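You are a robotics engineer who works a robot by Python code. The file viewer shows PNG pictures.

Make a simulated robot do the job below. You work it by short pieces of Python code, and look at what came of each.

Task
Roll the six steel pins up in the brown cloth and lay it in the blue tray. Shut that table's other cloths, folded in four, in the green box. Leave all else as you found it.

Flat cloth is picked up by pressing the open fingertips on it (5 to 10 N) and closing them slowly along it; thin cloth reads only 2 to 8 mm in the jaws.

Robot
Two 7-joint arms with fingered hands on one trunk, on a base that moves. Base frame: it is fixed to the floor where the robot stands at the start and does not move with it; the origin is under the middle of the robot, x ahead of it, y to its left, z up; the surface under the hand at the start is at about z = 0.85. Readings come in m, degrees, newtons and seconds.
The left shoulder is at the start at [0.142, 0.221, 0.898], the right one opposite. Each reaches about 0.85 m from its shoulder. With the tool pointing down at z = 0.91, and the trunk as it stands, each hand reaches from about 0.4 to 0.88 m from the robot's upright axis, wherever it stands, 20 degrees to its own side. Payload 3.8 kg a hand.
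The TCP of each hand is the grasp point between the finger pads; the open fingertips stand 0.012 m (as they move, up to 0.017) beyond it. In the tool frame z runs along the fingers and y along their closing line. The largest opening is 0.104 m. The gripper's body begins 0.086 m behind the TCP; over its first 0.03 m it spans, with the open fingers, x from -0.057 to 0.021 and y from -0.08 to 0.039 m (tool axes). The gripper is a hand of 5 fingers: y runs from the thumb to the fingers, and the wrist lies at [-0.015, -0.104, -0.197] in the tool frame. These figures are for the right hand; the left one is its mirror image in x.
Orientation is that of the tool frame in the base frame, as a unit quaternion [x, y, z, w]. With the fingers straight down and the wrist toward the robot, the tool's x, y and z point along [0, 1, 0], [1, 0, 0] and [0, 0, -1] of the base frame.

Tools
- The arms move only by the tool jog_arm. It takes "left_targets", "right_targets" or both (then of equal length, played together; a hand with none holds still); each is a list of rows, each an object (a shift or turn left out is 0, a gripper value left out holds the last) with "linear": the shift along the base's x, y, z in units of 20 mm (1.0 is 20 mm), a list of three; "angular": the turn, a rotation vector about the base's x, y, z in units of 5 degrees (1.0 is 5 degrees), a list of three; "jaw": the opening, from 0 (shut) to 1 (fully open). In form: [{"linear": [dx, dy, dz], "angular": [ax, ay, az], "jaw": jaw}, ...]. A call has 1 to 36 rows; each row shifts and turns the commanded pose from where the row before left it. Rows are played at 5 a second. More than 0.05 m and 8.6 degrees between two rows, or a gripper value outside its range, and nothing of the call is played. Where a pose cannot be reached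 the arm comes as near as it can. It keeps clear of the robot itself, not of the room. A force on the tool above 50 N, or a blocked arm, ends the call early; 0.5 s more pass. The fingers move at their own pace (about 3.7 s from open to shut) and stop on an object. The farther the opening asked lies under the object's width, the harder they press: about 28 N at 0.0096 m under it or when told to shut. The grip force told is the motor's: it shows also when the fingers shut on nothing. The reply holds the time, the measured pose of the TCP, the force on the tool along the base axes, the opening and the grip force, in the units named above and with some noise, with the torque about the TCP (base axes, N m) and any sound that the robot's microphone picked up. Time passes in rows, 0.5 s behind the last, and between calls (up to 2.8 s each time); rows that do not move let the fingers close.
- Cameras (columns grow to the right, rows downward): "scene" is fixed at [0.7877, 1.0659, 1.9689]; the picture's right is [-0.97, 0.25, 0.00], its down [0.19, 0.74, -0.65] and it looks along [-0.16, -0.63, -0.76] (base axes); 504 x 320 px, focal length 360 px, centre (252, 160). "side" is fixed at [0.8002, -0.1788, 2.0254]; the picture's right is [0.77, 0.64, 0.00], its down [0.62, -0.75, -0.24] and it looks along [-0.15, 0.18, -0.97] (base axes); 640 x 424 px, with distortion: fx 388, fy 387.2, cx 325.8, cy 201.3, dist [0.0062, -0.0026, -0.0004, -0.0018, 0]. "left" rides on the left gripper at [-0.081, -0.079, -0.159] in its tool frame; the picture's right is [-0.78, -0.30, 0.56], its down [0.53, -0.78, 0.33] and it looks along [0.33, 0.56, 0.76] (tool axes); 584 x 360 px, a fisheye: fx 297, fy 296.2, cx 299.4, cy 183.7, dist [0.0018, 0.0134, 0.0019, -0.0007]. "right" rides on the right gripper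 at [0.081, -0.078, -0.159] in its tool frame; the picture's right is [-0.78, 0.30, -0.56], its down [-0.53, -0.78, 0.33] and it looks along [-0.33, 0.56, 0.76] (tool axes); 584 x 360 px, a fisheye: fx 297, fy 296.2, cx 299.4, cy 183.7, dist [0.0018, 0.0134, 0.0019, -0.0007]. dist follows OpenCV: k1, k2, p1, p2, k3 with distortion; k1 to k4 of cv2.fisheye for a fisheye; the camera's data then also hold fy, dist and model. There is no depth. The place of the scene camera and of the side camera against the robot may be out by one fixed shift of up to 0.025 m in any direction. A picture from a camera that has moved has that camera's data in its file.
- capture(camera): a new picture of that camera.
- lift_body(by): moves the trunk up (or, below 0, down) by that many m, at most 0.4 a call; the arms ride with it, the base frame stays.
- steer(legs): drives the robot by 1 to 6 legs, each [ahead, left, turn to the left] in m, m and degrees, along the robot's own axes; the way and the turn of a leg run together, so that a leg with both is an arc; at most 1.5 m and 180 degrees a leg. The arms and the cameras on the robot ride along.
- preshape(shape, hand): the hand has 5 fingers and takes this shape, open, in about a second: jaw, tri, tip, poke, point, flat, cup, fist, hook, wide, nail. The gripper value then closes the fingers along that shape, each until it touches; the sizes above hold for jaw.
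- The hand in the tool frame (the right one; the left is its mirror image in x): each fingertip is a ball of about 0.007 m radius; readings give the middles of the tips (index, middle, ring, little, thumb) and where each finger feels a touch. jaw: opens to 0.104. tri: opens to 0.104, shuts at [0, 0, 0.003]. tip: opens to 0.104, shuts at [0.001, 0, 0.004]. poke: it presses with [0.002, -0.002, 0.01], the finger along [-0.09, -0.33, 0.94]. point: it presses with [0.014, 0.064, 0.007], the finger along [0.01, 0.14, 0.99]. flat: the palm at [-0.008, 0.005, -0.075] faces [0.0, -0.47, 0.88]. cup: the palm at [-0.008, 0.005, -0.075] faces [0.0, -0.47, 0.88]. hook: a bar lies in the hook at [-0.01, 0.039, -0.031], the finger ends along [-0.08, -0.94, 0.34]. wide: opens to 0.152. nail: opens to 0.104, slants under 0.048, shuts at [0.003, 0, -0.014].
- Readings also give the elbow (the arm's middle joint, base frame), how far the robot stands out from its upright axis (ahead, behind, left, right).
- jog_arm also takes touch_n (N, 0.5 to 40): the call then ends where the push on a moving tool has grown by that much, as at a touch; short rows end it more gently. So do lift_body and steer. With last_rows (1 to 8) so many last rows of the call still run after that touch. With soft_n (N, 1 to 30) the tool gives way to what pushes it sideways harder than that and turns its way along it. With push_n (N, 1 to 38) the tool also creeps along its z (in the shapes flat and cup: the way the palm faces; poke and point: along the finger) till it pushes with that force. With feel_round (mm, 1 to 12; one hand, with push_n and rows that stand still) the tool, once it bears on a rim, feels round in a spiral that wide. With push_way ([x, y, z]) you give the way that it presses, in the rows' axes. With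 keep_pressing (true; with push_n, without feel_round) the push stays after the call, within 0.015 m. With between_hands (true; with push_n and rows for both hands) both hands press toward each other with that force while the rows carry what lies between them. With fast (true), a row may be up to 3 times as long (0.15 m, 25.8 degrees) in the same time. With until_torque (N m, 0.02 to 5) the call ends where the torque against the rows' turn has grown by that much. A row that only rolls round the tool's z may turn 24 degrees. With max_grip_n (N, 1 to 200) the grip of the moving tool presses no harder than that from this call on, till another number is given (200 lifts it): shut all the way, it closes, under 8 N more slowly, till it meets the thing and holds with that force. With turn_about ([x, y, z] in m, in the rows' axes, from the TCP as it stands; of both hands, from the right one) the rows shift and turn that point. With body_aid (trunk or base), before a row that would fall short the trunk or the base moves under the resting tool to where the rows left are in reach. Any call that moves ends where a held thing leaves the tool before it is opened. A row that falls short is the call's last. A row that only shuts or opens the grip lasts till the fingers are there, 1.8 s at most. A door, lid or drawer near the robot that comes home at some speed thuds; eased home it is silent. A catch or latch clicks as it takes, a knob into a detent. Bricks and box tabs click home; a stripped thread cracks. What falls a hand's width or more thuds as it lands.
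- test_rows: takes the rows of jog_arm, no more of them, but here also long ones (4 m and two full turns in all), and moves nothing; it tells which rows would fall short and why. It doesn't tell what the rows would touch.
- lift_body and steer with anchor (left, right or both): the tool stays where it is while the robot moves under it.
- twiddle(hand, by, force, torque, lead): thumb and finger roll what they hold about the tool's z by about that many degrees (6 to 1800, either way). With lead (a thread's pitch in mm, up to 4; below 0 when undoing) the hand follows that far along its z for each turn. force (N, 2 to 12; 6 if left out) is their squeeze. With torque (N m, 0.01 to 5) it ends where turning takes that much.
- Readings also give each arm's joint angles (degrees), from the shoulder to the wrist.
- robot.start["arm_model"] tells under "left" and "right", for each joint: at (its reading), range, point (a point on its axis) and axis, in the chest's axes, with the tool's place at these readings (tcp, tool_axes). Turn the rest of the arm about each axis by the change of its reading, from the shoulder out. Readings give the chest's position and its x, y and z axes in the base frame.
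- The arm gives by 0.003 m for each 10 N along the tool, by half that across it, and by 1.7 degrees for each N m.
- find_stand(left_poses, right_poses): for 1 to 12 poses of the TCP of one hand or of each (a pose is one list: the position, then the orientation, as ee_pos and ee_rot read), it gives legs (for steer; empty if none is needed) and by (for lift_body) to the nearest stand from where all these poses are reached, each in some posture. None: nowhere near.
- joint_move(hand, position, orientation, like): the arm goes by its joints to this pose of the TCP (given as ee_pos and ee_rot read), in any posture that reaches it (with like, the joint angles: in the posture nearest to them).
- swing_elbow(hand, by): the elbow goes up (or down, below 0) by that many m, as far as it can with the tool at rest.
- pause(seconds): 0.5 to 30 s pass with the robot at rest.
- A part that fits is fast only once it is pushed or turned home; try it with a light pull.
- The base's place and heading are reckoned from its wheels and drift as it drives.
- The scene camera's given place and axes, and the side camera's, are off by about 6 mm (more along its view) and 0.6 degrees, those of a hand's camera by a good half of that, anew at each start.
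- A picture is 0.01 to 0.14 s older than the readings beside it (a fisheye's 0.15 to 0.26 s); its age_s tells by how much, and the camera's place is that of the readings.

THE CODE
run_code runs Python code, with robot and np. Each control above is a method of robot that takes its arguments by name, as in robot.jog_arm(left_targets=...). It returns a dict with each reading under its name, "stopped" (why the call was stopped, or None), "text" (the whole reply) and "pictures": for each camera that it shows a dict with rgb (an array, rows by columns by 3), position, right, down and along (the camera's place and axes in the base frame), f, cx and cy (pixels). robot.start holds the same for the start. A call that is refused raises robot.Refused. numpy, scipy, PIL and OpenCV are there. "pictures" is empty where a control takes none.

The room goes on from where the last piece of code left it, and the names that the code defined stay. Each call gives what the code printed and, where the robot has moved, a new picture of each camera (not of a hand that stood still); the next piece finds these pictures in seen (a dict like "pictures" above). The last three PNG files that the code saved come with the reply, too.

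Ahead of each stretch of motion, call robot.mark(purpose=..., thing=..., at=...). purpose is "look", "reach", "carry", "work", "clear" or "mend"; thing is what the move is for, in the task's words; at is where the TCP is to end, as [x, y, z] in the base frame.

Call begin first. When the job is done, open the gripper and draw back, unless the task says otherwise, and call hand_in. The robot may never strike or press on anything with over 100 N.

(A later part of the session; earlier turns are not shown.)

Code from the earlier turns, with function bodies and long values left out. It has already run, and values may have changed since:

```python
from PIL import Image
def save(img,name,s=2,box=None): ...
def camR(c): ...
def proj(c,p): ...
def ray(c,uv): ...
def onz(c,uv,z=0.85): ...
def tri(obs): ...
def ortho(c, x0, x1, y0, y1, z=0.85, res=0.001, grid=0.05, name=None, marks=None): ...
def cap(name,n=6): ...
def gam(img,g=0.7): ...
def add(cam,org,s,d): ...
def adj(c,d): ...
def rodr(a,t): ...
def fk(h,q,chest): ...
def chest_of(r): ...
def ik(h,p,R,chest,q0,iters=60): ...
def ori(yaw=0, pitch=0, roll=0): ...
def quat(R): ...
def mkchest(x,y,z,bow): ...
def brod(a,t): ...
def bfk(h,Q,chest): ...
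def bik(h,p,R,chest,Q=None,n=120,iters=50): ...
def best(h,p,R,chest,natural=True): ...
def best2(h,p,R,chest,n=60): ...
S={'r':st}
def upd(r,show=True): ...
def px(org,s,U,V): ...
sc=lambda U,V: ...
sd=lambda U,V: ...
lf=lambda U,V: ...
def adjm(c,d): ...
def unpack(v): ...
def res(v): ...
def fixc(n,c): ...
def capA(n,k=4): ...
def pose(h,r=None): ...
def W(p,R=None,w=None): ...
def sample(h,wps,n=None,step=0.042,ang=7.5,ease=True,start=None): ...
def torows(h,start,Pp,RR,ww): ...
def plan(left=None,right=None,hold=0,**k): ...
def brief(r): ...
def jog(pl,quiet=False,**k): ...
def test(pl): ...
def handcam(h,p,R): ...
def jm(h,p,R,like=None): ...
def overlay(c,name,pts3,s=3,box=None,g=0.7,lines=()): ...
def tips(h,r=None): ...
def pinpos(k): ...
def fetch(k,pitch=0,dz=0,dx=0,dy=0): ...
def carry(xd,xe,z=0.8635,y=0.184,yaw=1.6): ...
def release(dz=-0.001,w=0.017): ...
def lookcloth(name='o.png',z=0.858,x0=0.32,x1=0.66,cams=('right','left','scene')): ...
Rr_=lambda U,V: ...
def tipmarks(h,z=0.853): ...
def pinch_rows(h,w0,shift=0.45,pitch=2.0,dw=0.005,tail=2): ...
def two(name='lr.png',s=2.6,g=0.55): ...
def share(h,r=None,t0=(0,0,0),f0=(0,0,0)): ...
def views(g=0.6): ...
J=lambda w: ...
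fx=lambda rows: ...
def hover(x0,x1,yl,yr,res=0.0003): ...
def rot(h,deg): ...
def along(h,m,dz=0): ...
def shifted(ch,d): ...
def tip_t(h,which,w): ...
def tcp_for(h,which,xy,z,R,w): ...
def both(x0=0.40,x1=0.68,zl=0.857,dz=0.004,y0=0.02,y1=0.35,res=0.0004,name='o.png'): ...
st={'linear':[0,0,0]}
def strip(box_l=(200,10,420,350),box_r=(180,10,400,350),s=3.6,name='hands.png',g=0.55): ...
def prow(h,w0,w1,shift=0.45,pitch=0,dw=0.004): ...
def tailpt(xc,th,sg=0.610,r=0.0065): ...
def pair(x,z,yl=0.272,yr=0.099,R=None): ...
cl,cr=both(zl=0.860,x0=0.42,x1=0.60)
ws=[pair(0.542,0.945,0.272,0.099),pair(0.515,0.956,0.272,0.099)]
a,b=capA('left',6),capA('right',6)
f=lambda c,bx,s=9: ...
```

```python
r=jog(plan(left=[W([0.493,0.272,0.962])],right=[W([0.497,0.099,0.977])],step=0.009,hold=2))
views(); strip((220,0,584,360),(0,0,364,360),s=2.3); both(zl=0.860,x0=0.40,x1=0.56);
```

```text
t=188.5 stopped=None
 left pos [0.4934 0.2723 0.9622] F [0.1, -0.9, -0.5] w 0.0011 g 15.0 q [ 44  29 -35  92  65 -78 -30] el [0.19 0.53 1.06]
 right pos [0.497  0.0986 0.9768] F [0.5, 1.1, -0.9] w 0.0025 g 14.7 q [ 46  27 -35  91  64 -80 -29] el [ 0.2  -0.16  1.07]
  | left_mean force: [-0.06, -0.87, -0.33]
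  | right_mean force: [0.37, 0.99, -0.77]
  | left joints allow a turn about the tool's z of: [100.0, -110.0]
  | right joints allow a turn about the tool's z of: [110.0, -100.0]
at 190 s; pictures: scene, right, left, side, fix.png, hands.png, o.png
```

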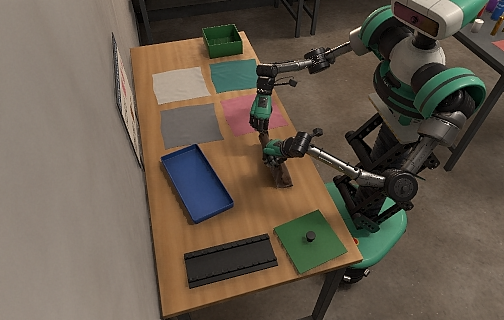

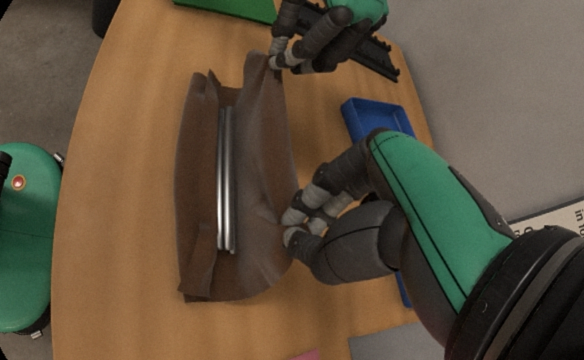

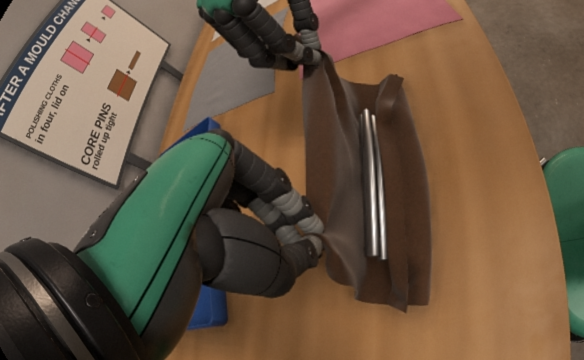

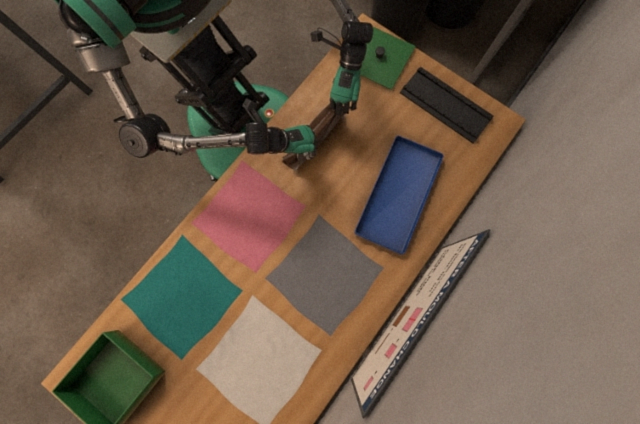

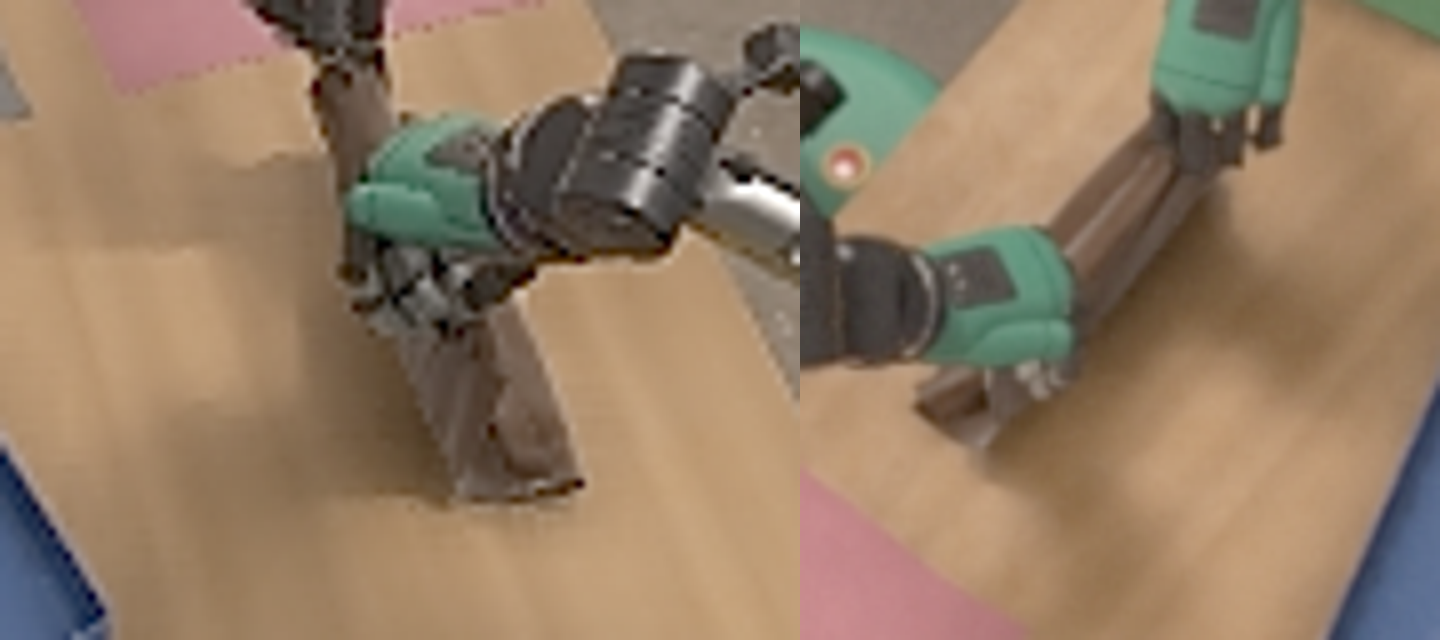

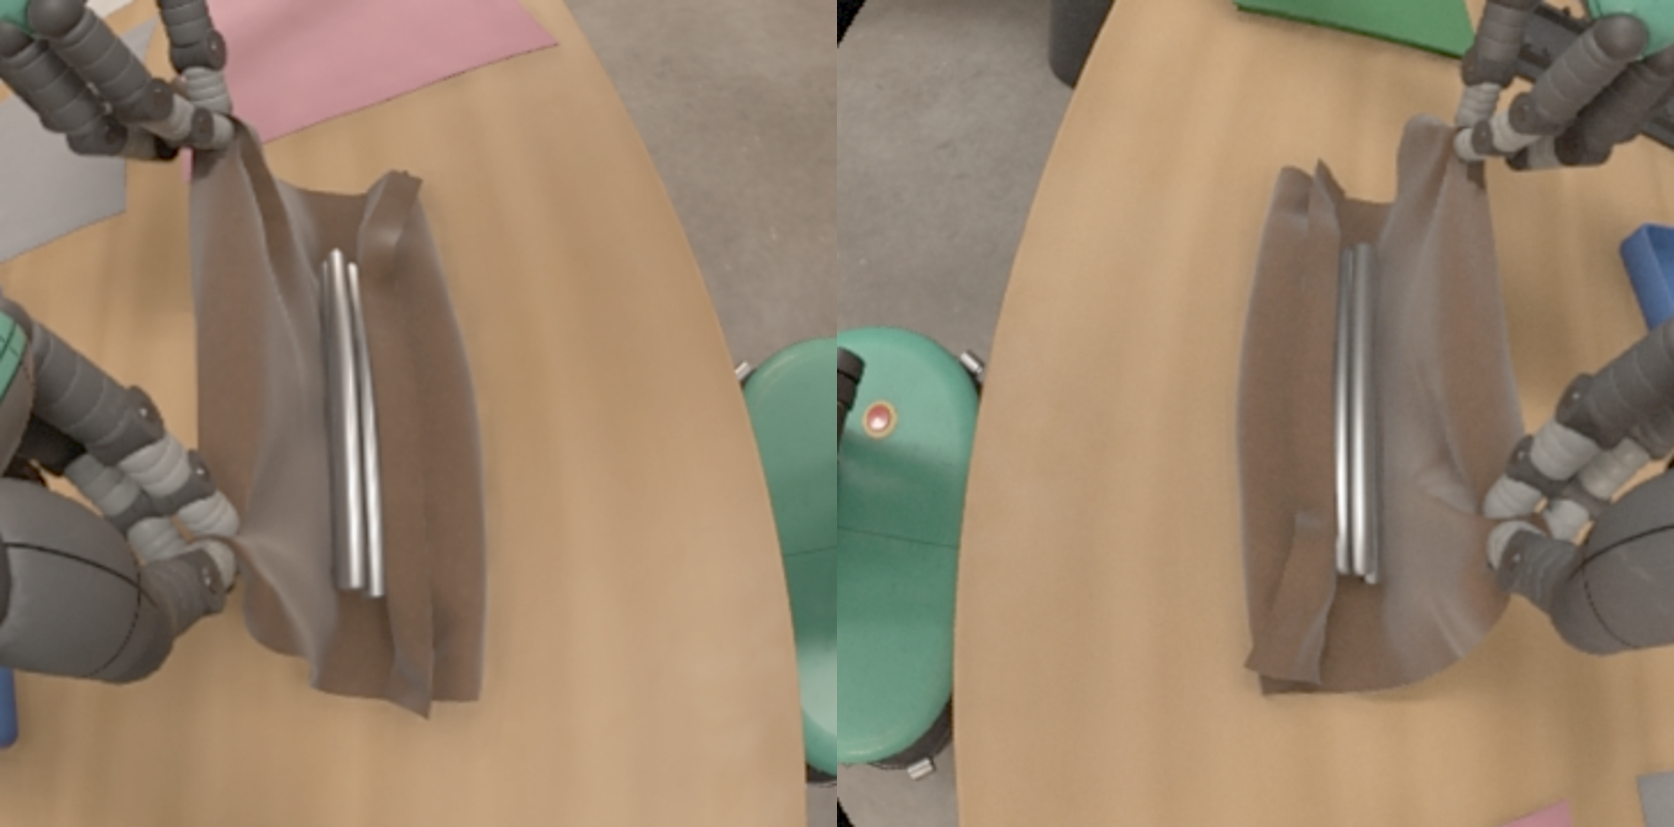

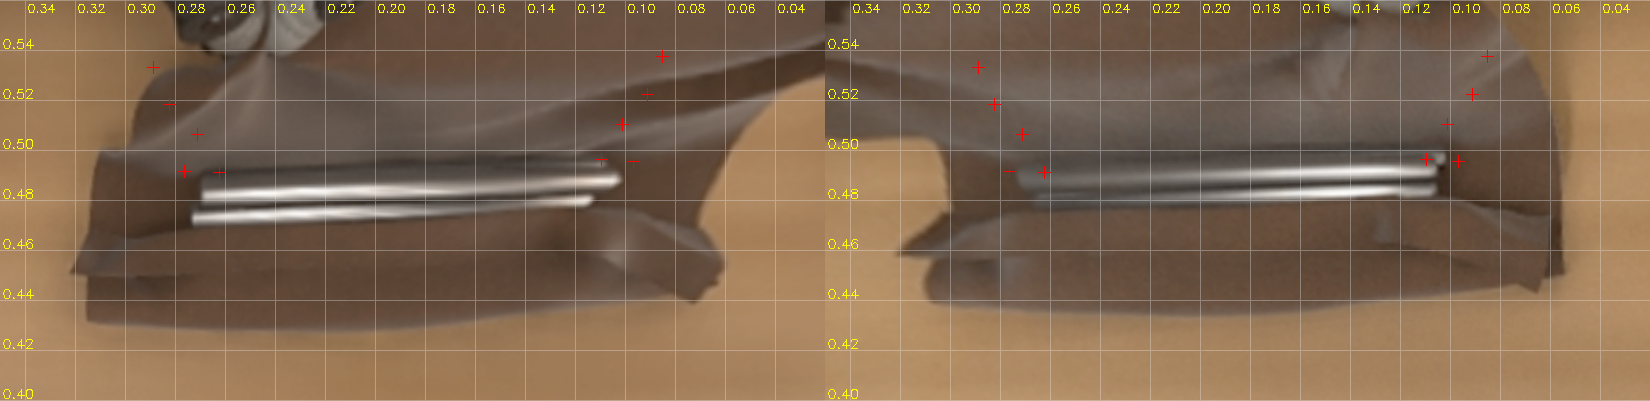

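```python
r=jog(plan(left=[W([0.492,0.272,0.975])],right=[W([0.497,0.099,0.992])],step=0.007,hold=2))
views(); strip((220,0,584,360),(0,0,364,360),s=2.3); both(zl=0.860,x0=0.38,x1=0.54);
```

```text
t=191.5 stopped=None
 left pos [0.4925 0.2721 0.9749] F [0.5, -1.2, -0.2] w 0.0011 g 15.2 q [ 45  30 -35  93  66 -79 -29] el [0.19 0.53 1.07]
 right pos [0.4974 0.0991 0.9922] F [0.3, 0.8, -1.0] w 0.0025 g 14.9 q [ 48  27 -35  92  65 -81 -28] el [ 0.2  -0.16  1.07]
  | left_mean force: [0.18, -1.15, -0.28]
  | right_mean force: [0.29, 0.88, -1.04]
  | left joints allow a turn about the tool's z of: [130.0, -110.0]
  | right joints allow a turn about the tool's z of: [200.0, -100.0]
at 193 s; pictures: scene, right, left, side, fix.png, hands.png, o.png
```

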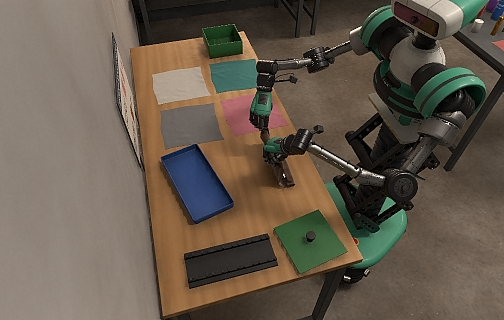

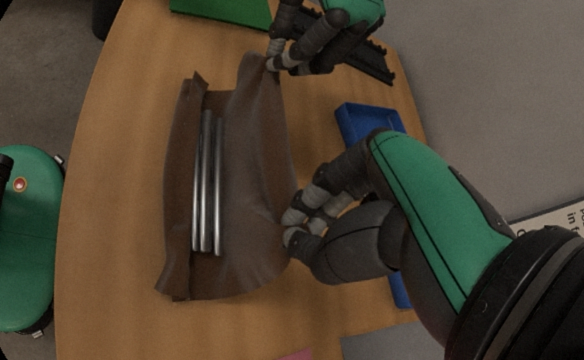

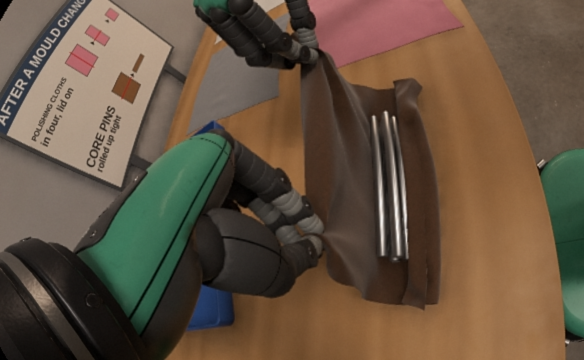

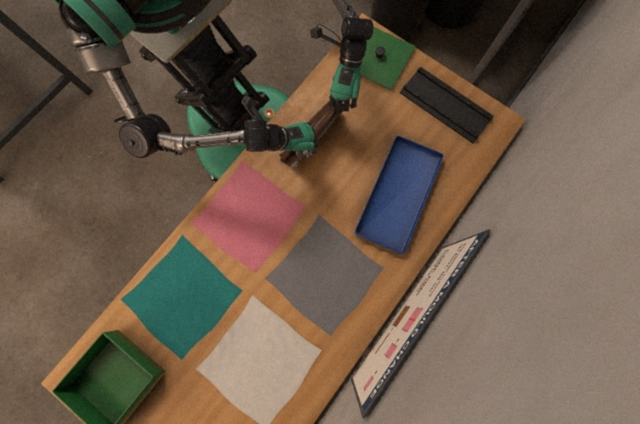

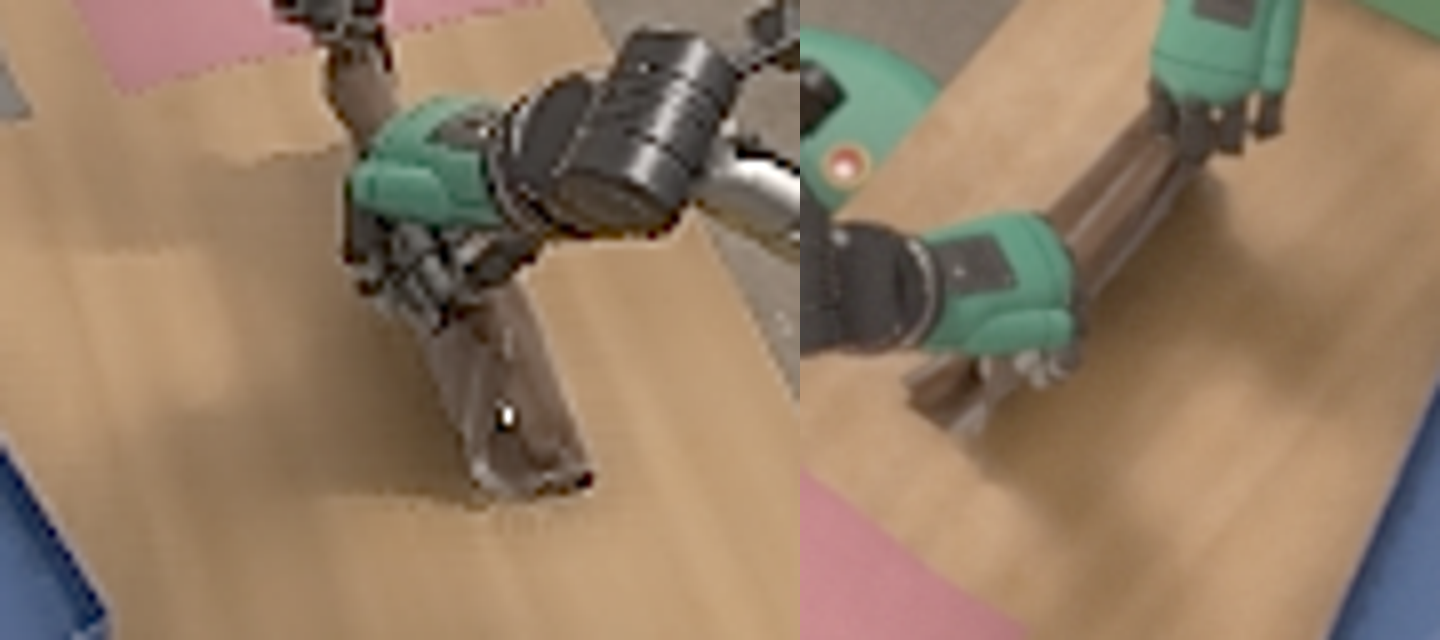

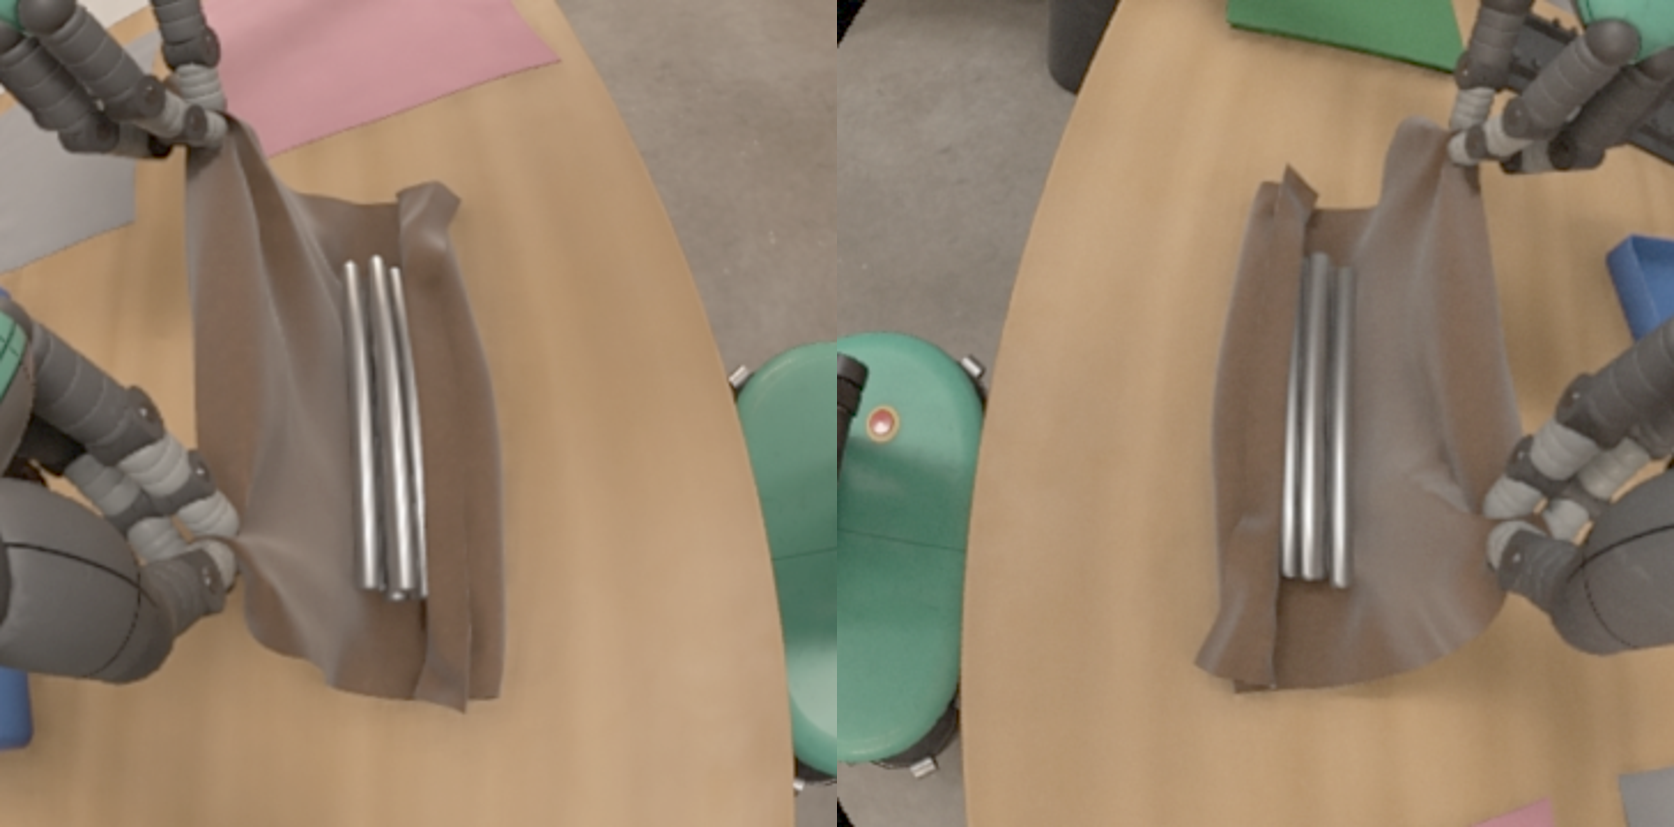

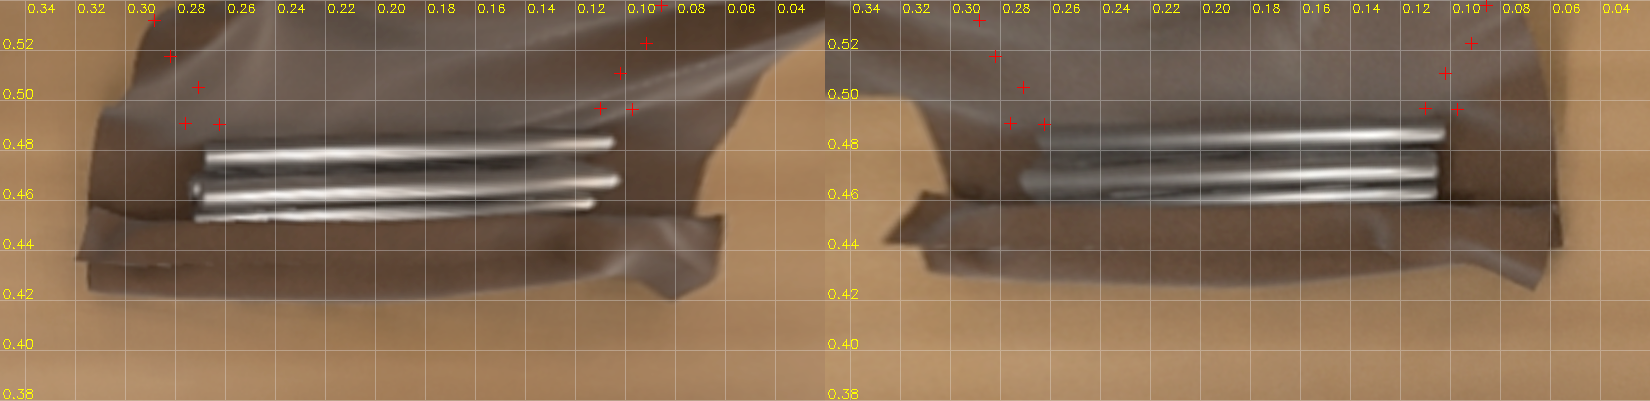

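```python
L=[[-0.004,0,0.008],[-0.030,0,0.000],[-0.028,0,-0.011]]
rows=[{'linear':[x/0.02 for x in l]} for l in L]+[st,st]
r=jog(dict(left_targets=rows,right_targets=rows))
views(); strip((220,0,584,360),(0,0,364,360),s=2.3); both(zl=0.860,x0=0.38,x1=0.54);
```

```text
t=194.8 stopped=None
 left pos [0.4299 0.2715 0.9726] F [0.5, -0.4, -0.1] w 0.0011 g 15.5 q [ 36  36 -33 108  65 -79 -22] el [0.15 0.56 1.05]
 right pos [0.4345 0.0996 0.9898] F [0.1, 0.9, -0.3] w 0.0025 g 15.3 q [ 39  33 -33 108  64 -82 -21] el [ 0.16 -0.19  1.06]
  | left_mean force: [0.34, -0.59, 0.09]
  | right_mean force: [0.06, 0.81, -0.62]
  | left joints allow a turn about the tool's z of: [160.0, -90.0]
  | right joints allow a turn about the tool's z of: [90.0, -160.0]
at 197 s; pictures: scene, right, left, side, fix.png, hands.png, o.png
```

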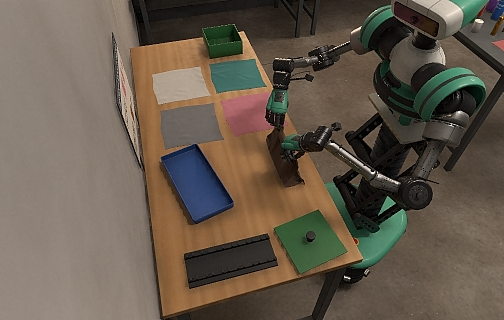

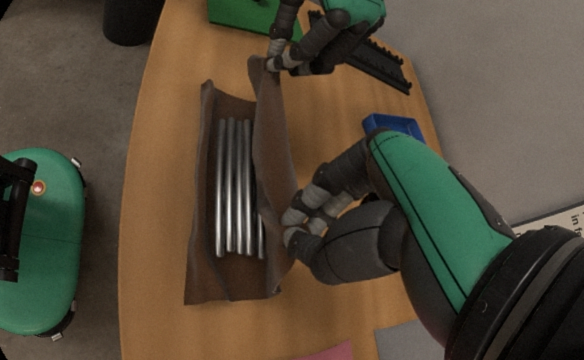

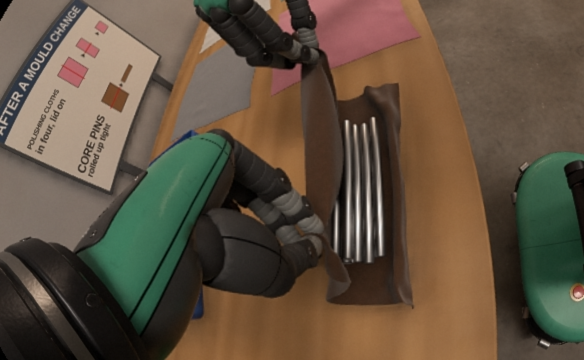

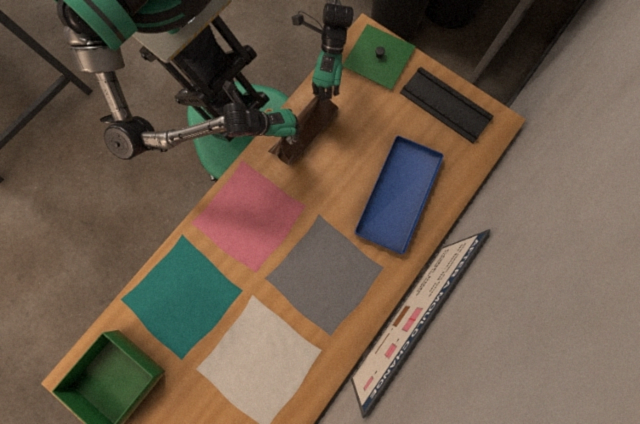

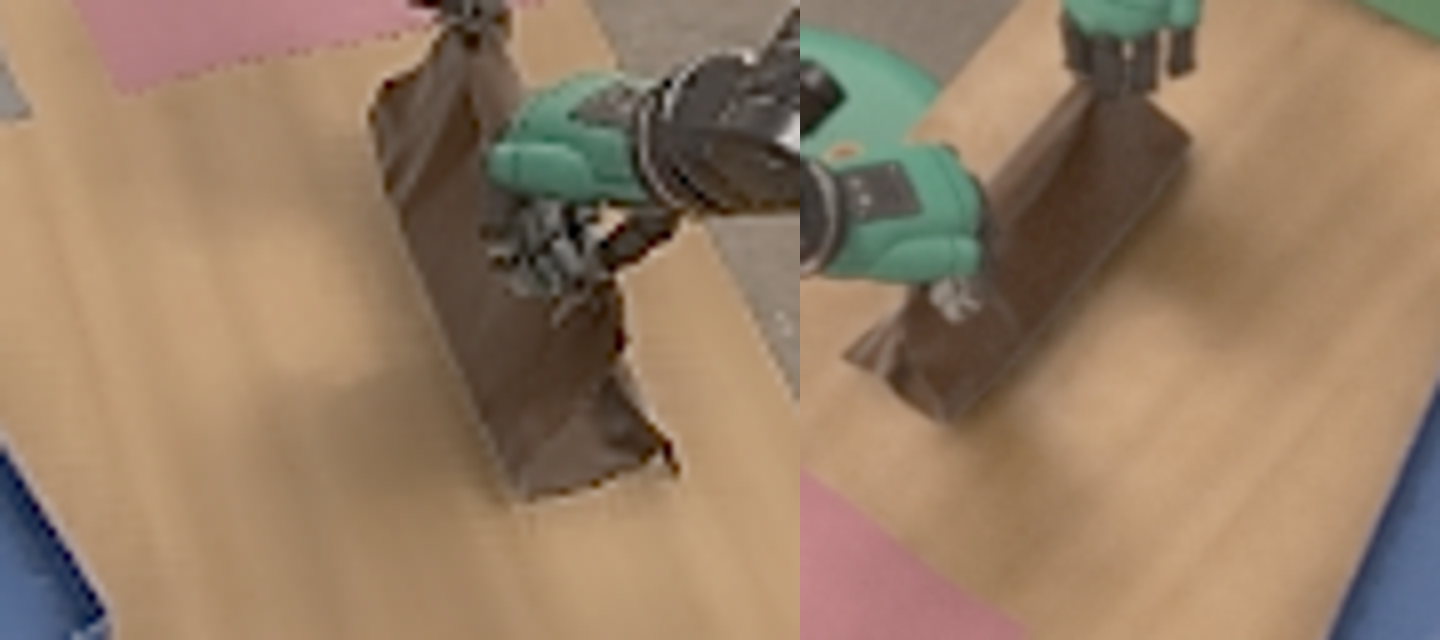

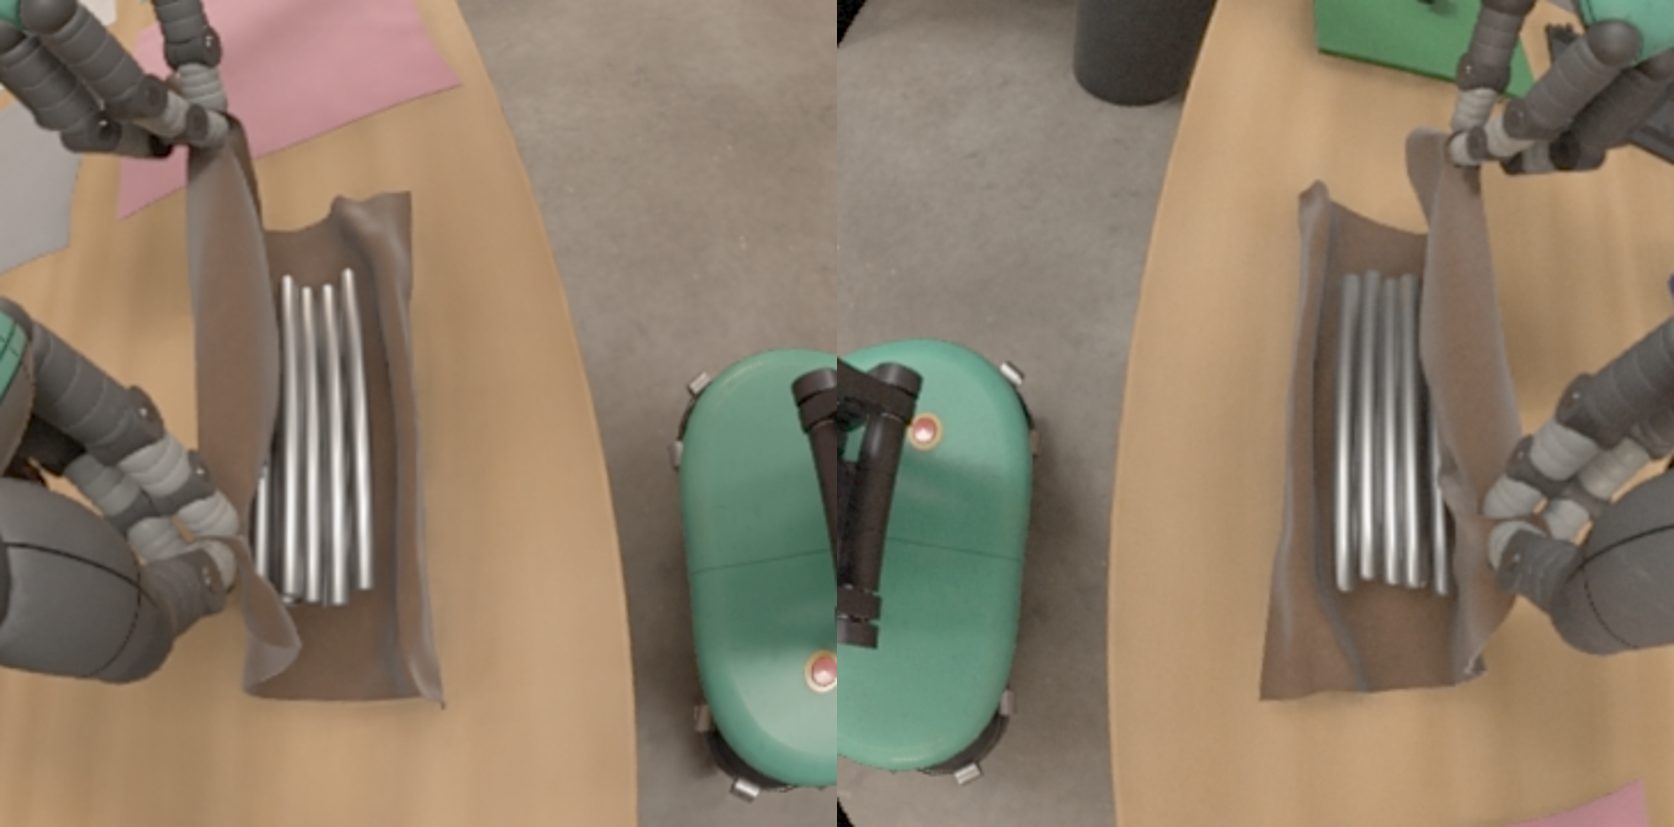

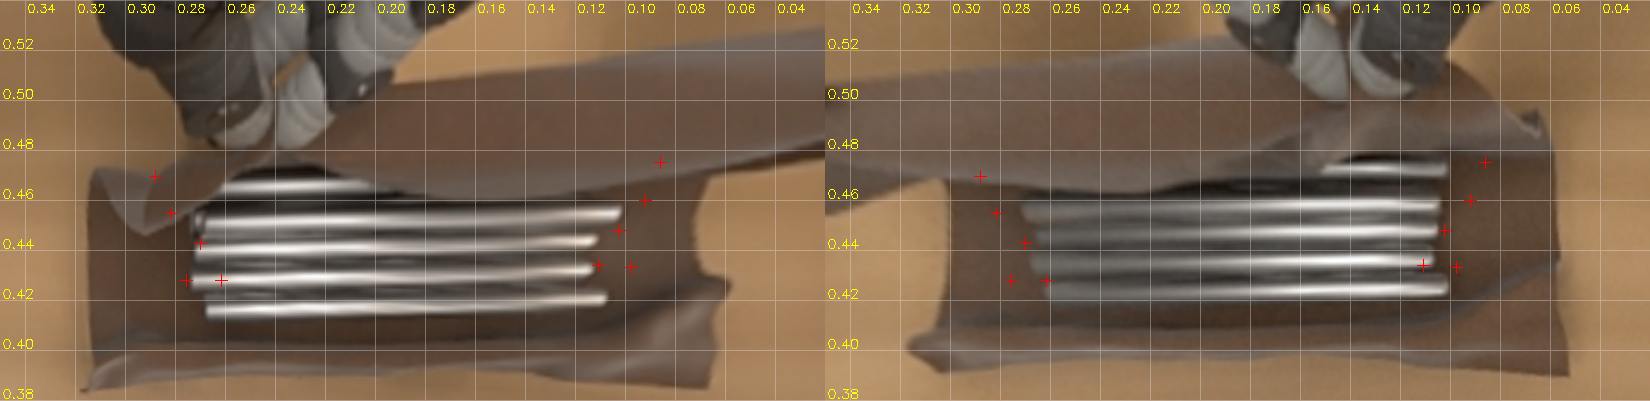

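```python
r=jog(plan(left=[W([0.474,0.272,0.979]),W([0.474,0.272,0.990])],right=[W([0.479,0.099,0.996]),W([0.479,0.099,1.008])],step=0.016,hold=2))
views(); strip((220,0,584,360),(0,0,364,360),s=2.3); both(zl=0.857,x0=0.36,x1=0.52);
```

```text
t=200.6 stopped=None
 left pos [0.4737 0.2723 0.9892] F [0.0, -1.1, 0.0] w 0.0011 g 15.2 q [ 44  32 -34  98  66 -81 -26] el [0.18 0.54 1.07]
 right pos [0.4797 0.099  1.0074] F [0.2, 1.1, -1.1] w 0.0025 g 14.6 q [ 47  29 -34  97  66 -83 -25] el [ 0.19 -0.17  1.07]
  | left_mean force: [-0.03, -1.2, -0.05]
  | right_mean force: [0.03, 0.91, -1.06]
  | left joints allow a turn about the tool's z of: [150.0, -100.0]
  | right joints allow a turn about the tool's z of: [100.0, -140.0]
at 201 s; pictures: scene, right, left, side, fix.png, hands.png, o.png
```

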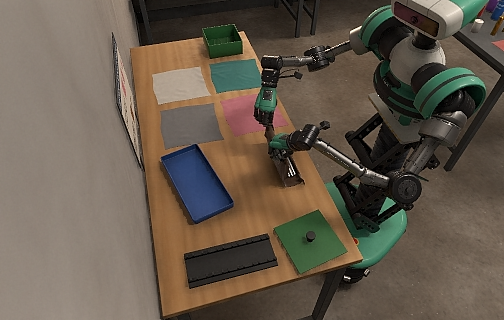

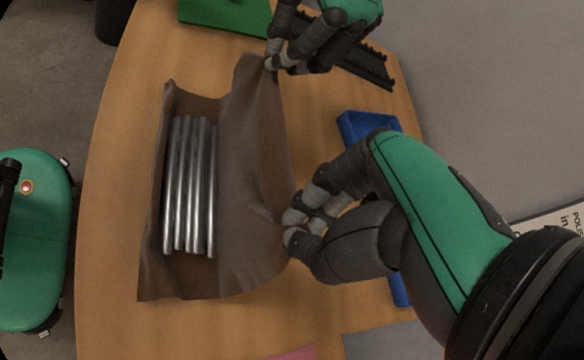

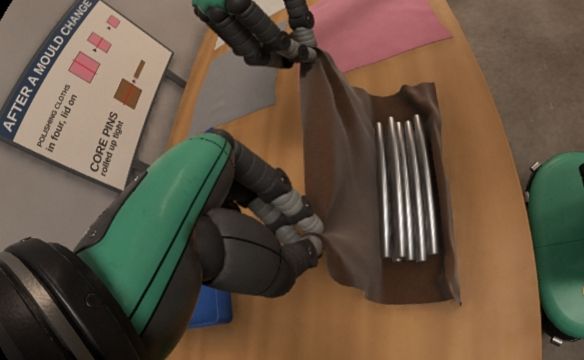

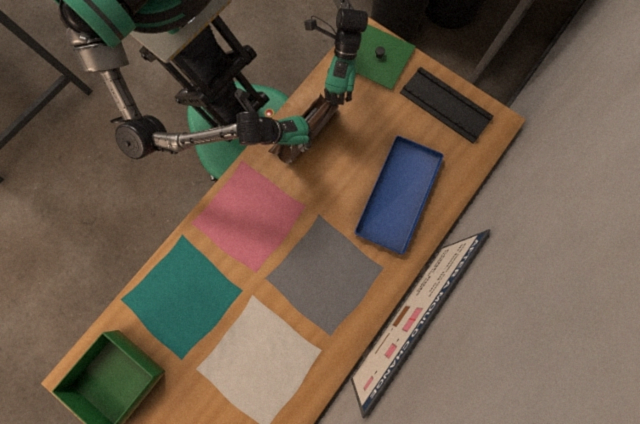

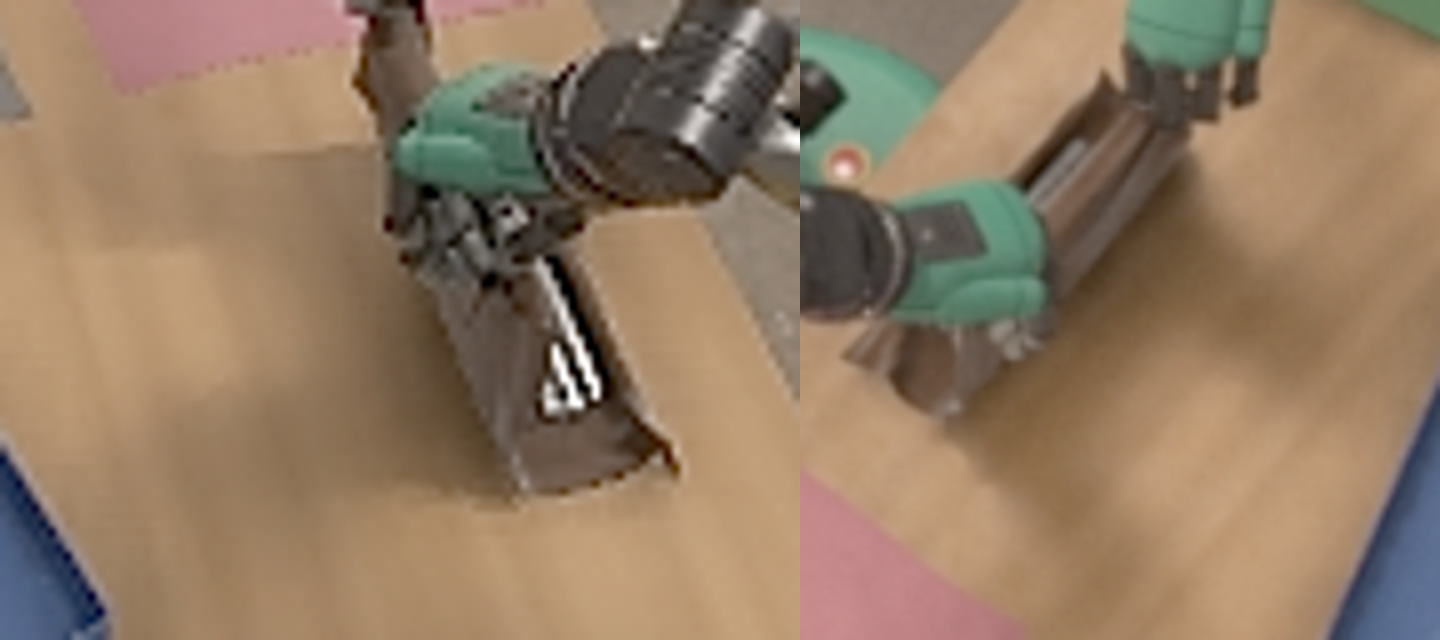

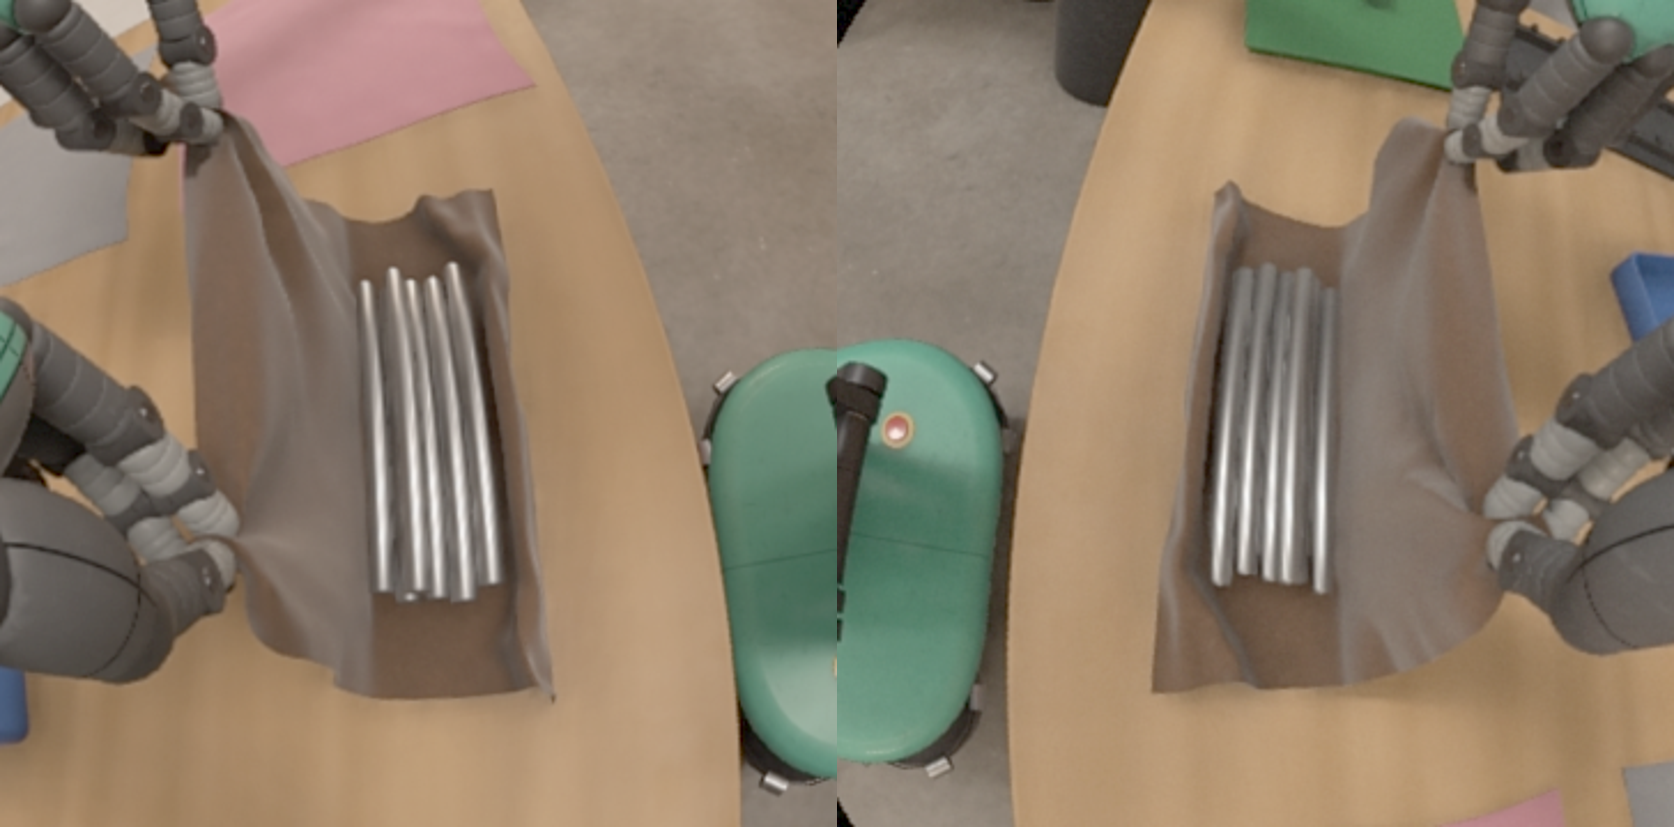

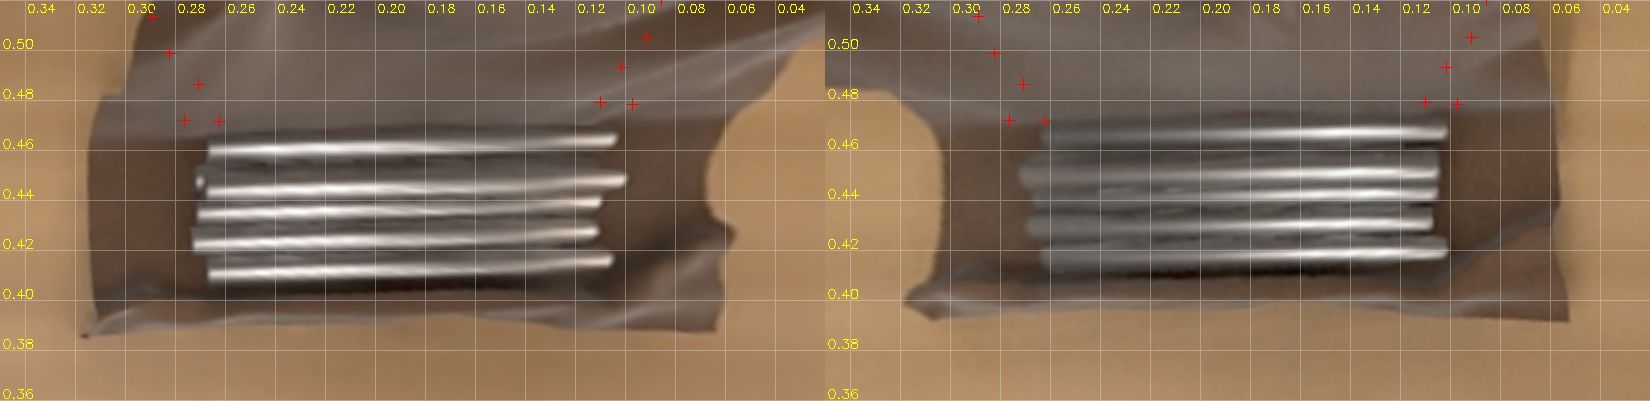

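```python
robot.mark(purpose='mend',thing='brown cloth',at=[0.635,0.272,0.875])
pl=plan(left=[W([0.530,0.272,0.9665],ori(-58)),W([0.578,0.272,0.919],ori(-48)),W([0.593,0.272,0.880],ori(-42))],
        right=[W([0.5415,0.099,0.983],ori(58)),W([0.594,0.099,0.930],ori(48)),W([0.611,0.099,0.887],ori(42))],step=0.03)
dr=[{'linear':[d/0.02,0,-0.0005/0.02]} for d in (0.003,0.005,0.006,0.007,0.007,0.006,0.005,0.003)]
full={k:v+dr for k,v in pl.items()}
test(full)
r=jog(full)
views(); both(zl=0.853,x0=0.36,x1=0.70);
```

```text
every row is in reach
left fingertips at the last pose, as now bent (base frame): [[0.637, 0.262, 0.872], [0.647, 0.276, 0.873], [0.655, 0.291, 0.876], [0.666, 0.302, 0.888], [0.632, 0.275, 0.875]]
right fingertips at the last pose, as now bent (base frame): [[0.656, 0.109, 0.88], [0.665, 0.096, 0.88], [0.673, 0.081, 0.884], [0.684, 0.07, 0.896], [0.651, 0.097, 0.883]]
t=204.6 stopped=None
 left pos [0.6343 0.2718 0.8768] F [-1.0, -0.8, -0.1] w 0.0011 g 14.7 q [ 59   9 -38  42  53 -57 -30] el [0.25 0.43 1.1 ]
 right pos [0.6512 0.0983 0.8835] F [-1.1, 1.2, -0.2] w 0.0025 g 15.0 q [ 65   3 -36  28  54 -54 -36] el [ 0.26 -0.04  1.13]
  | left joints allow a turn about the tool's z of: [10.0, -90.0]
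  | right joints allow a turn about the tool's z of: [80.0, 0.0]
at 205 s; pictures: scene, right, left, side, fix.png, hands.png, o.png
```

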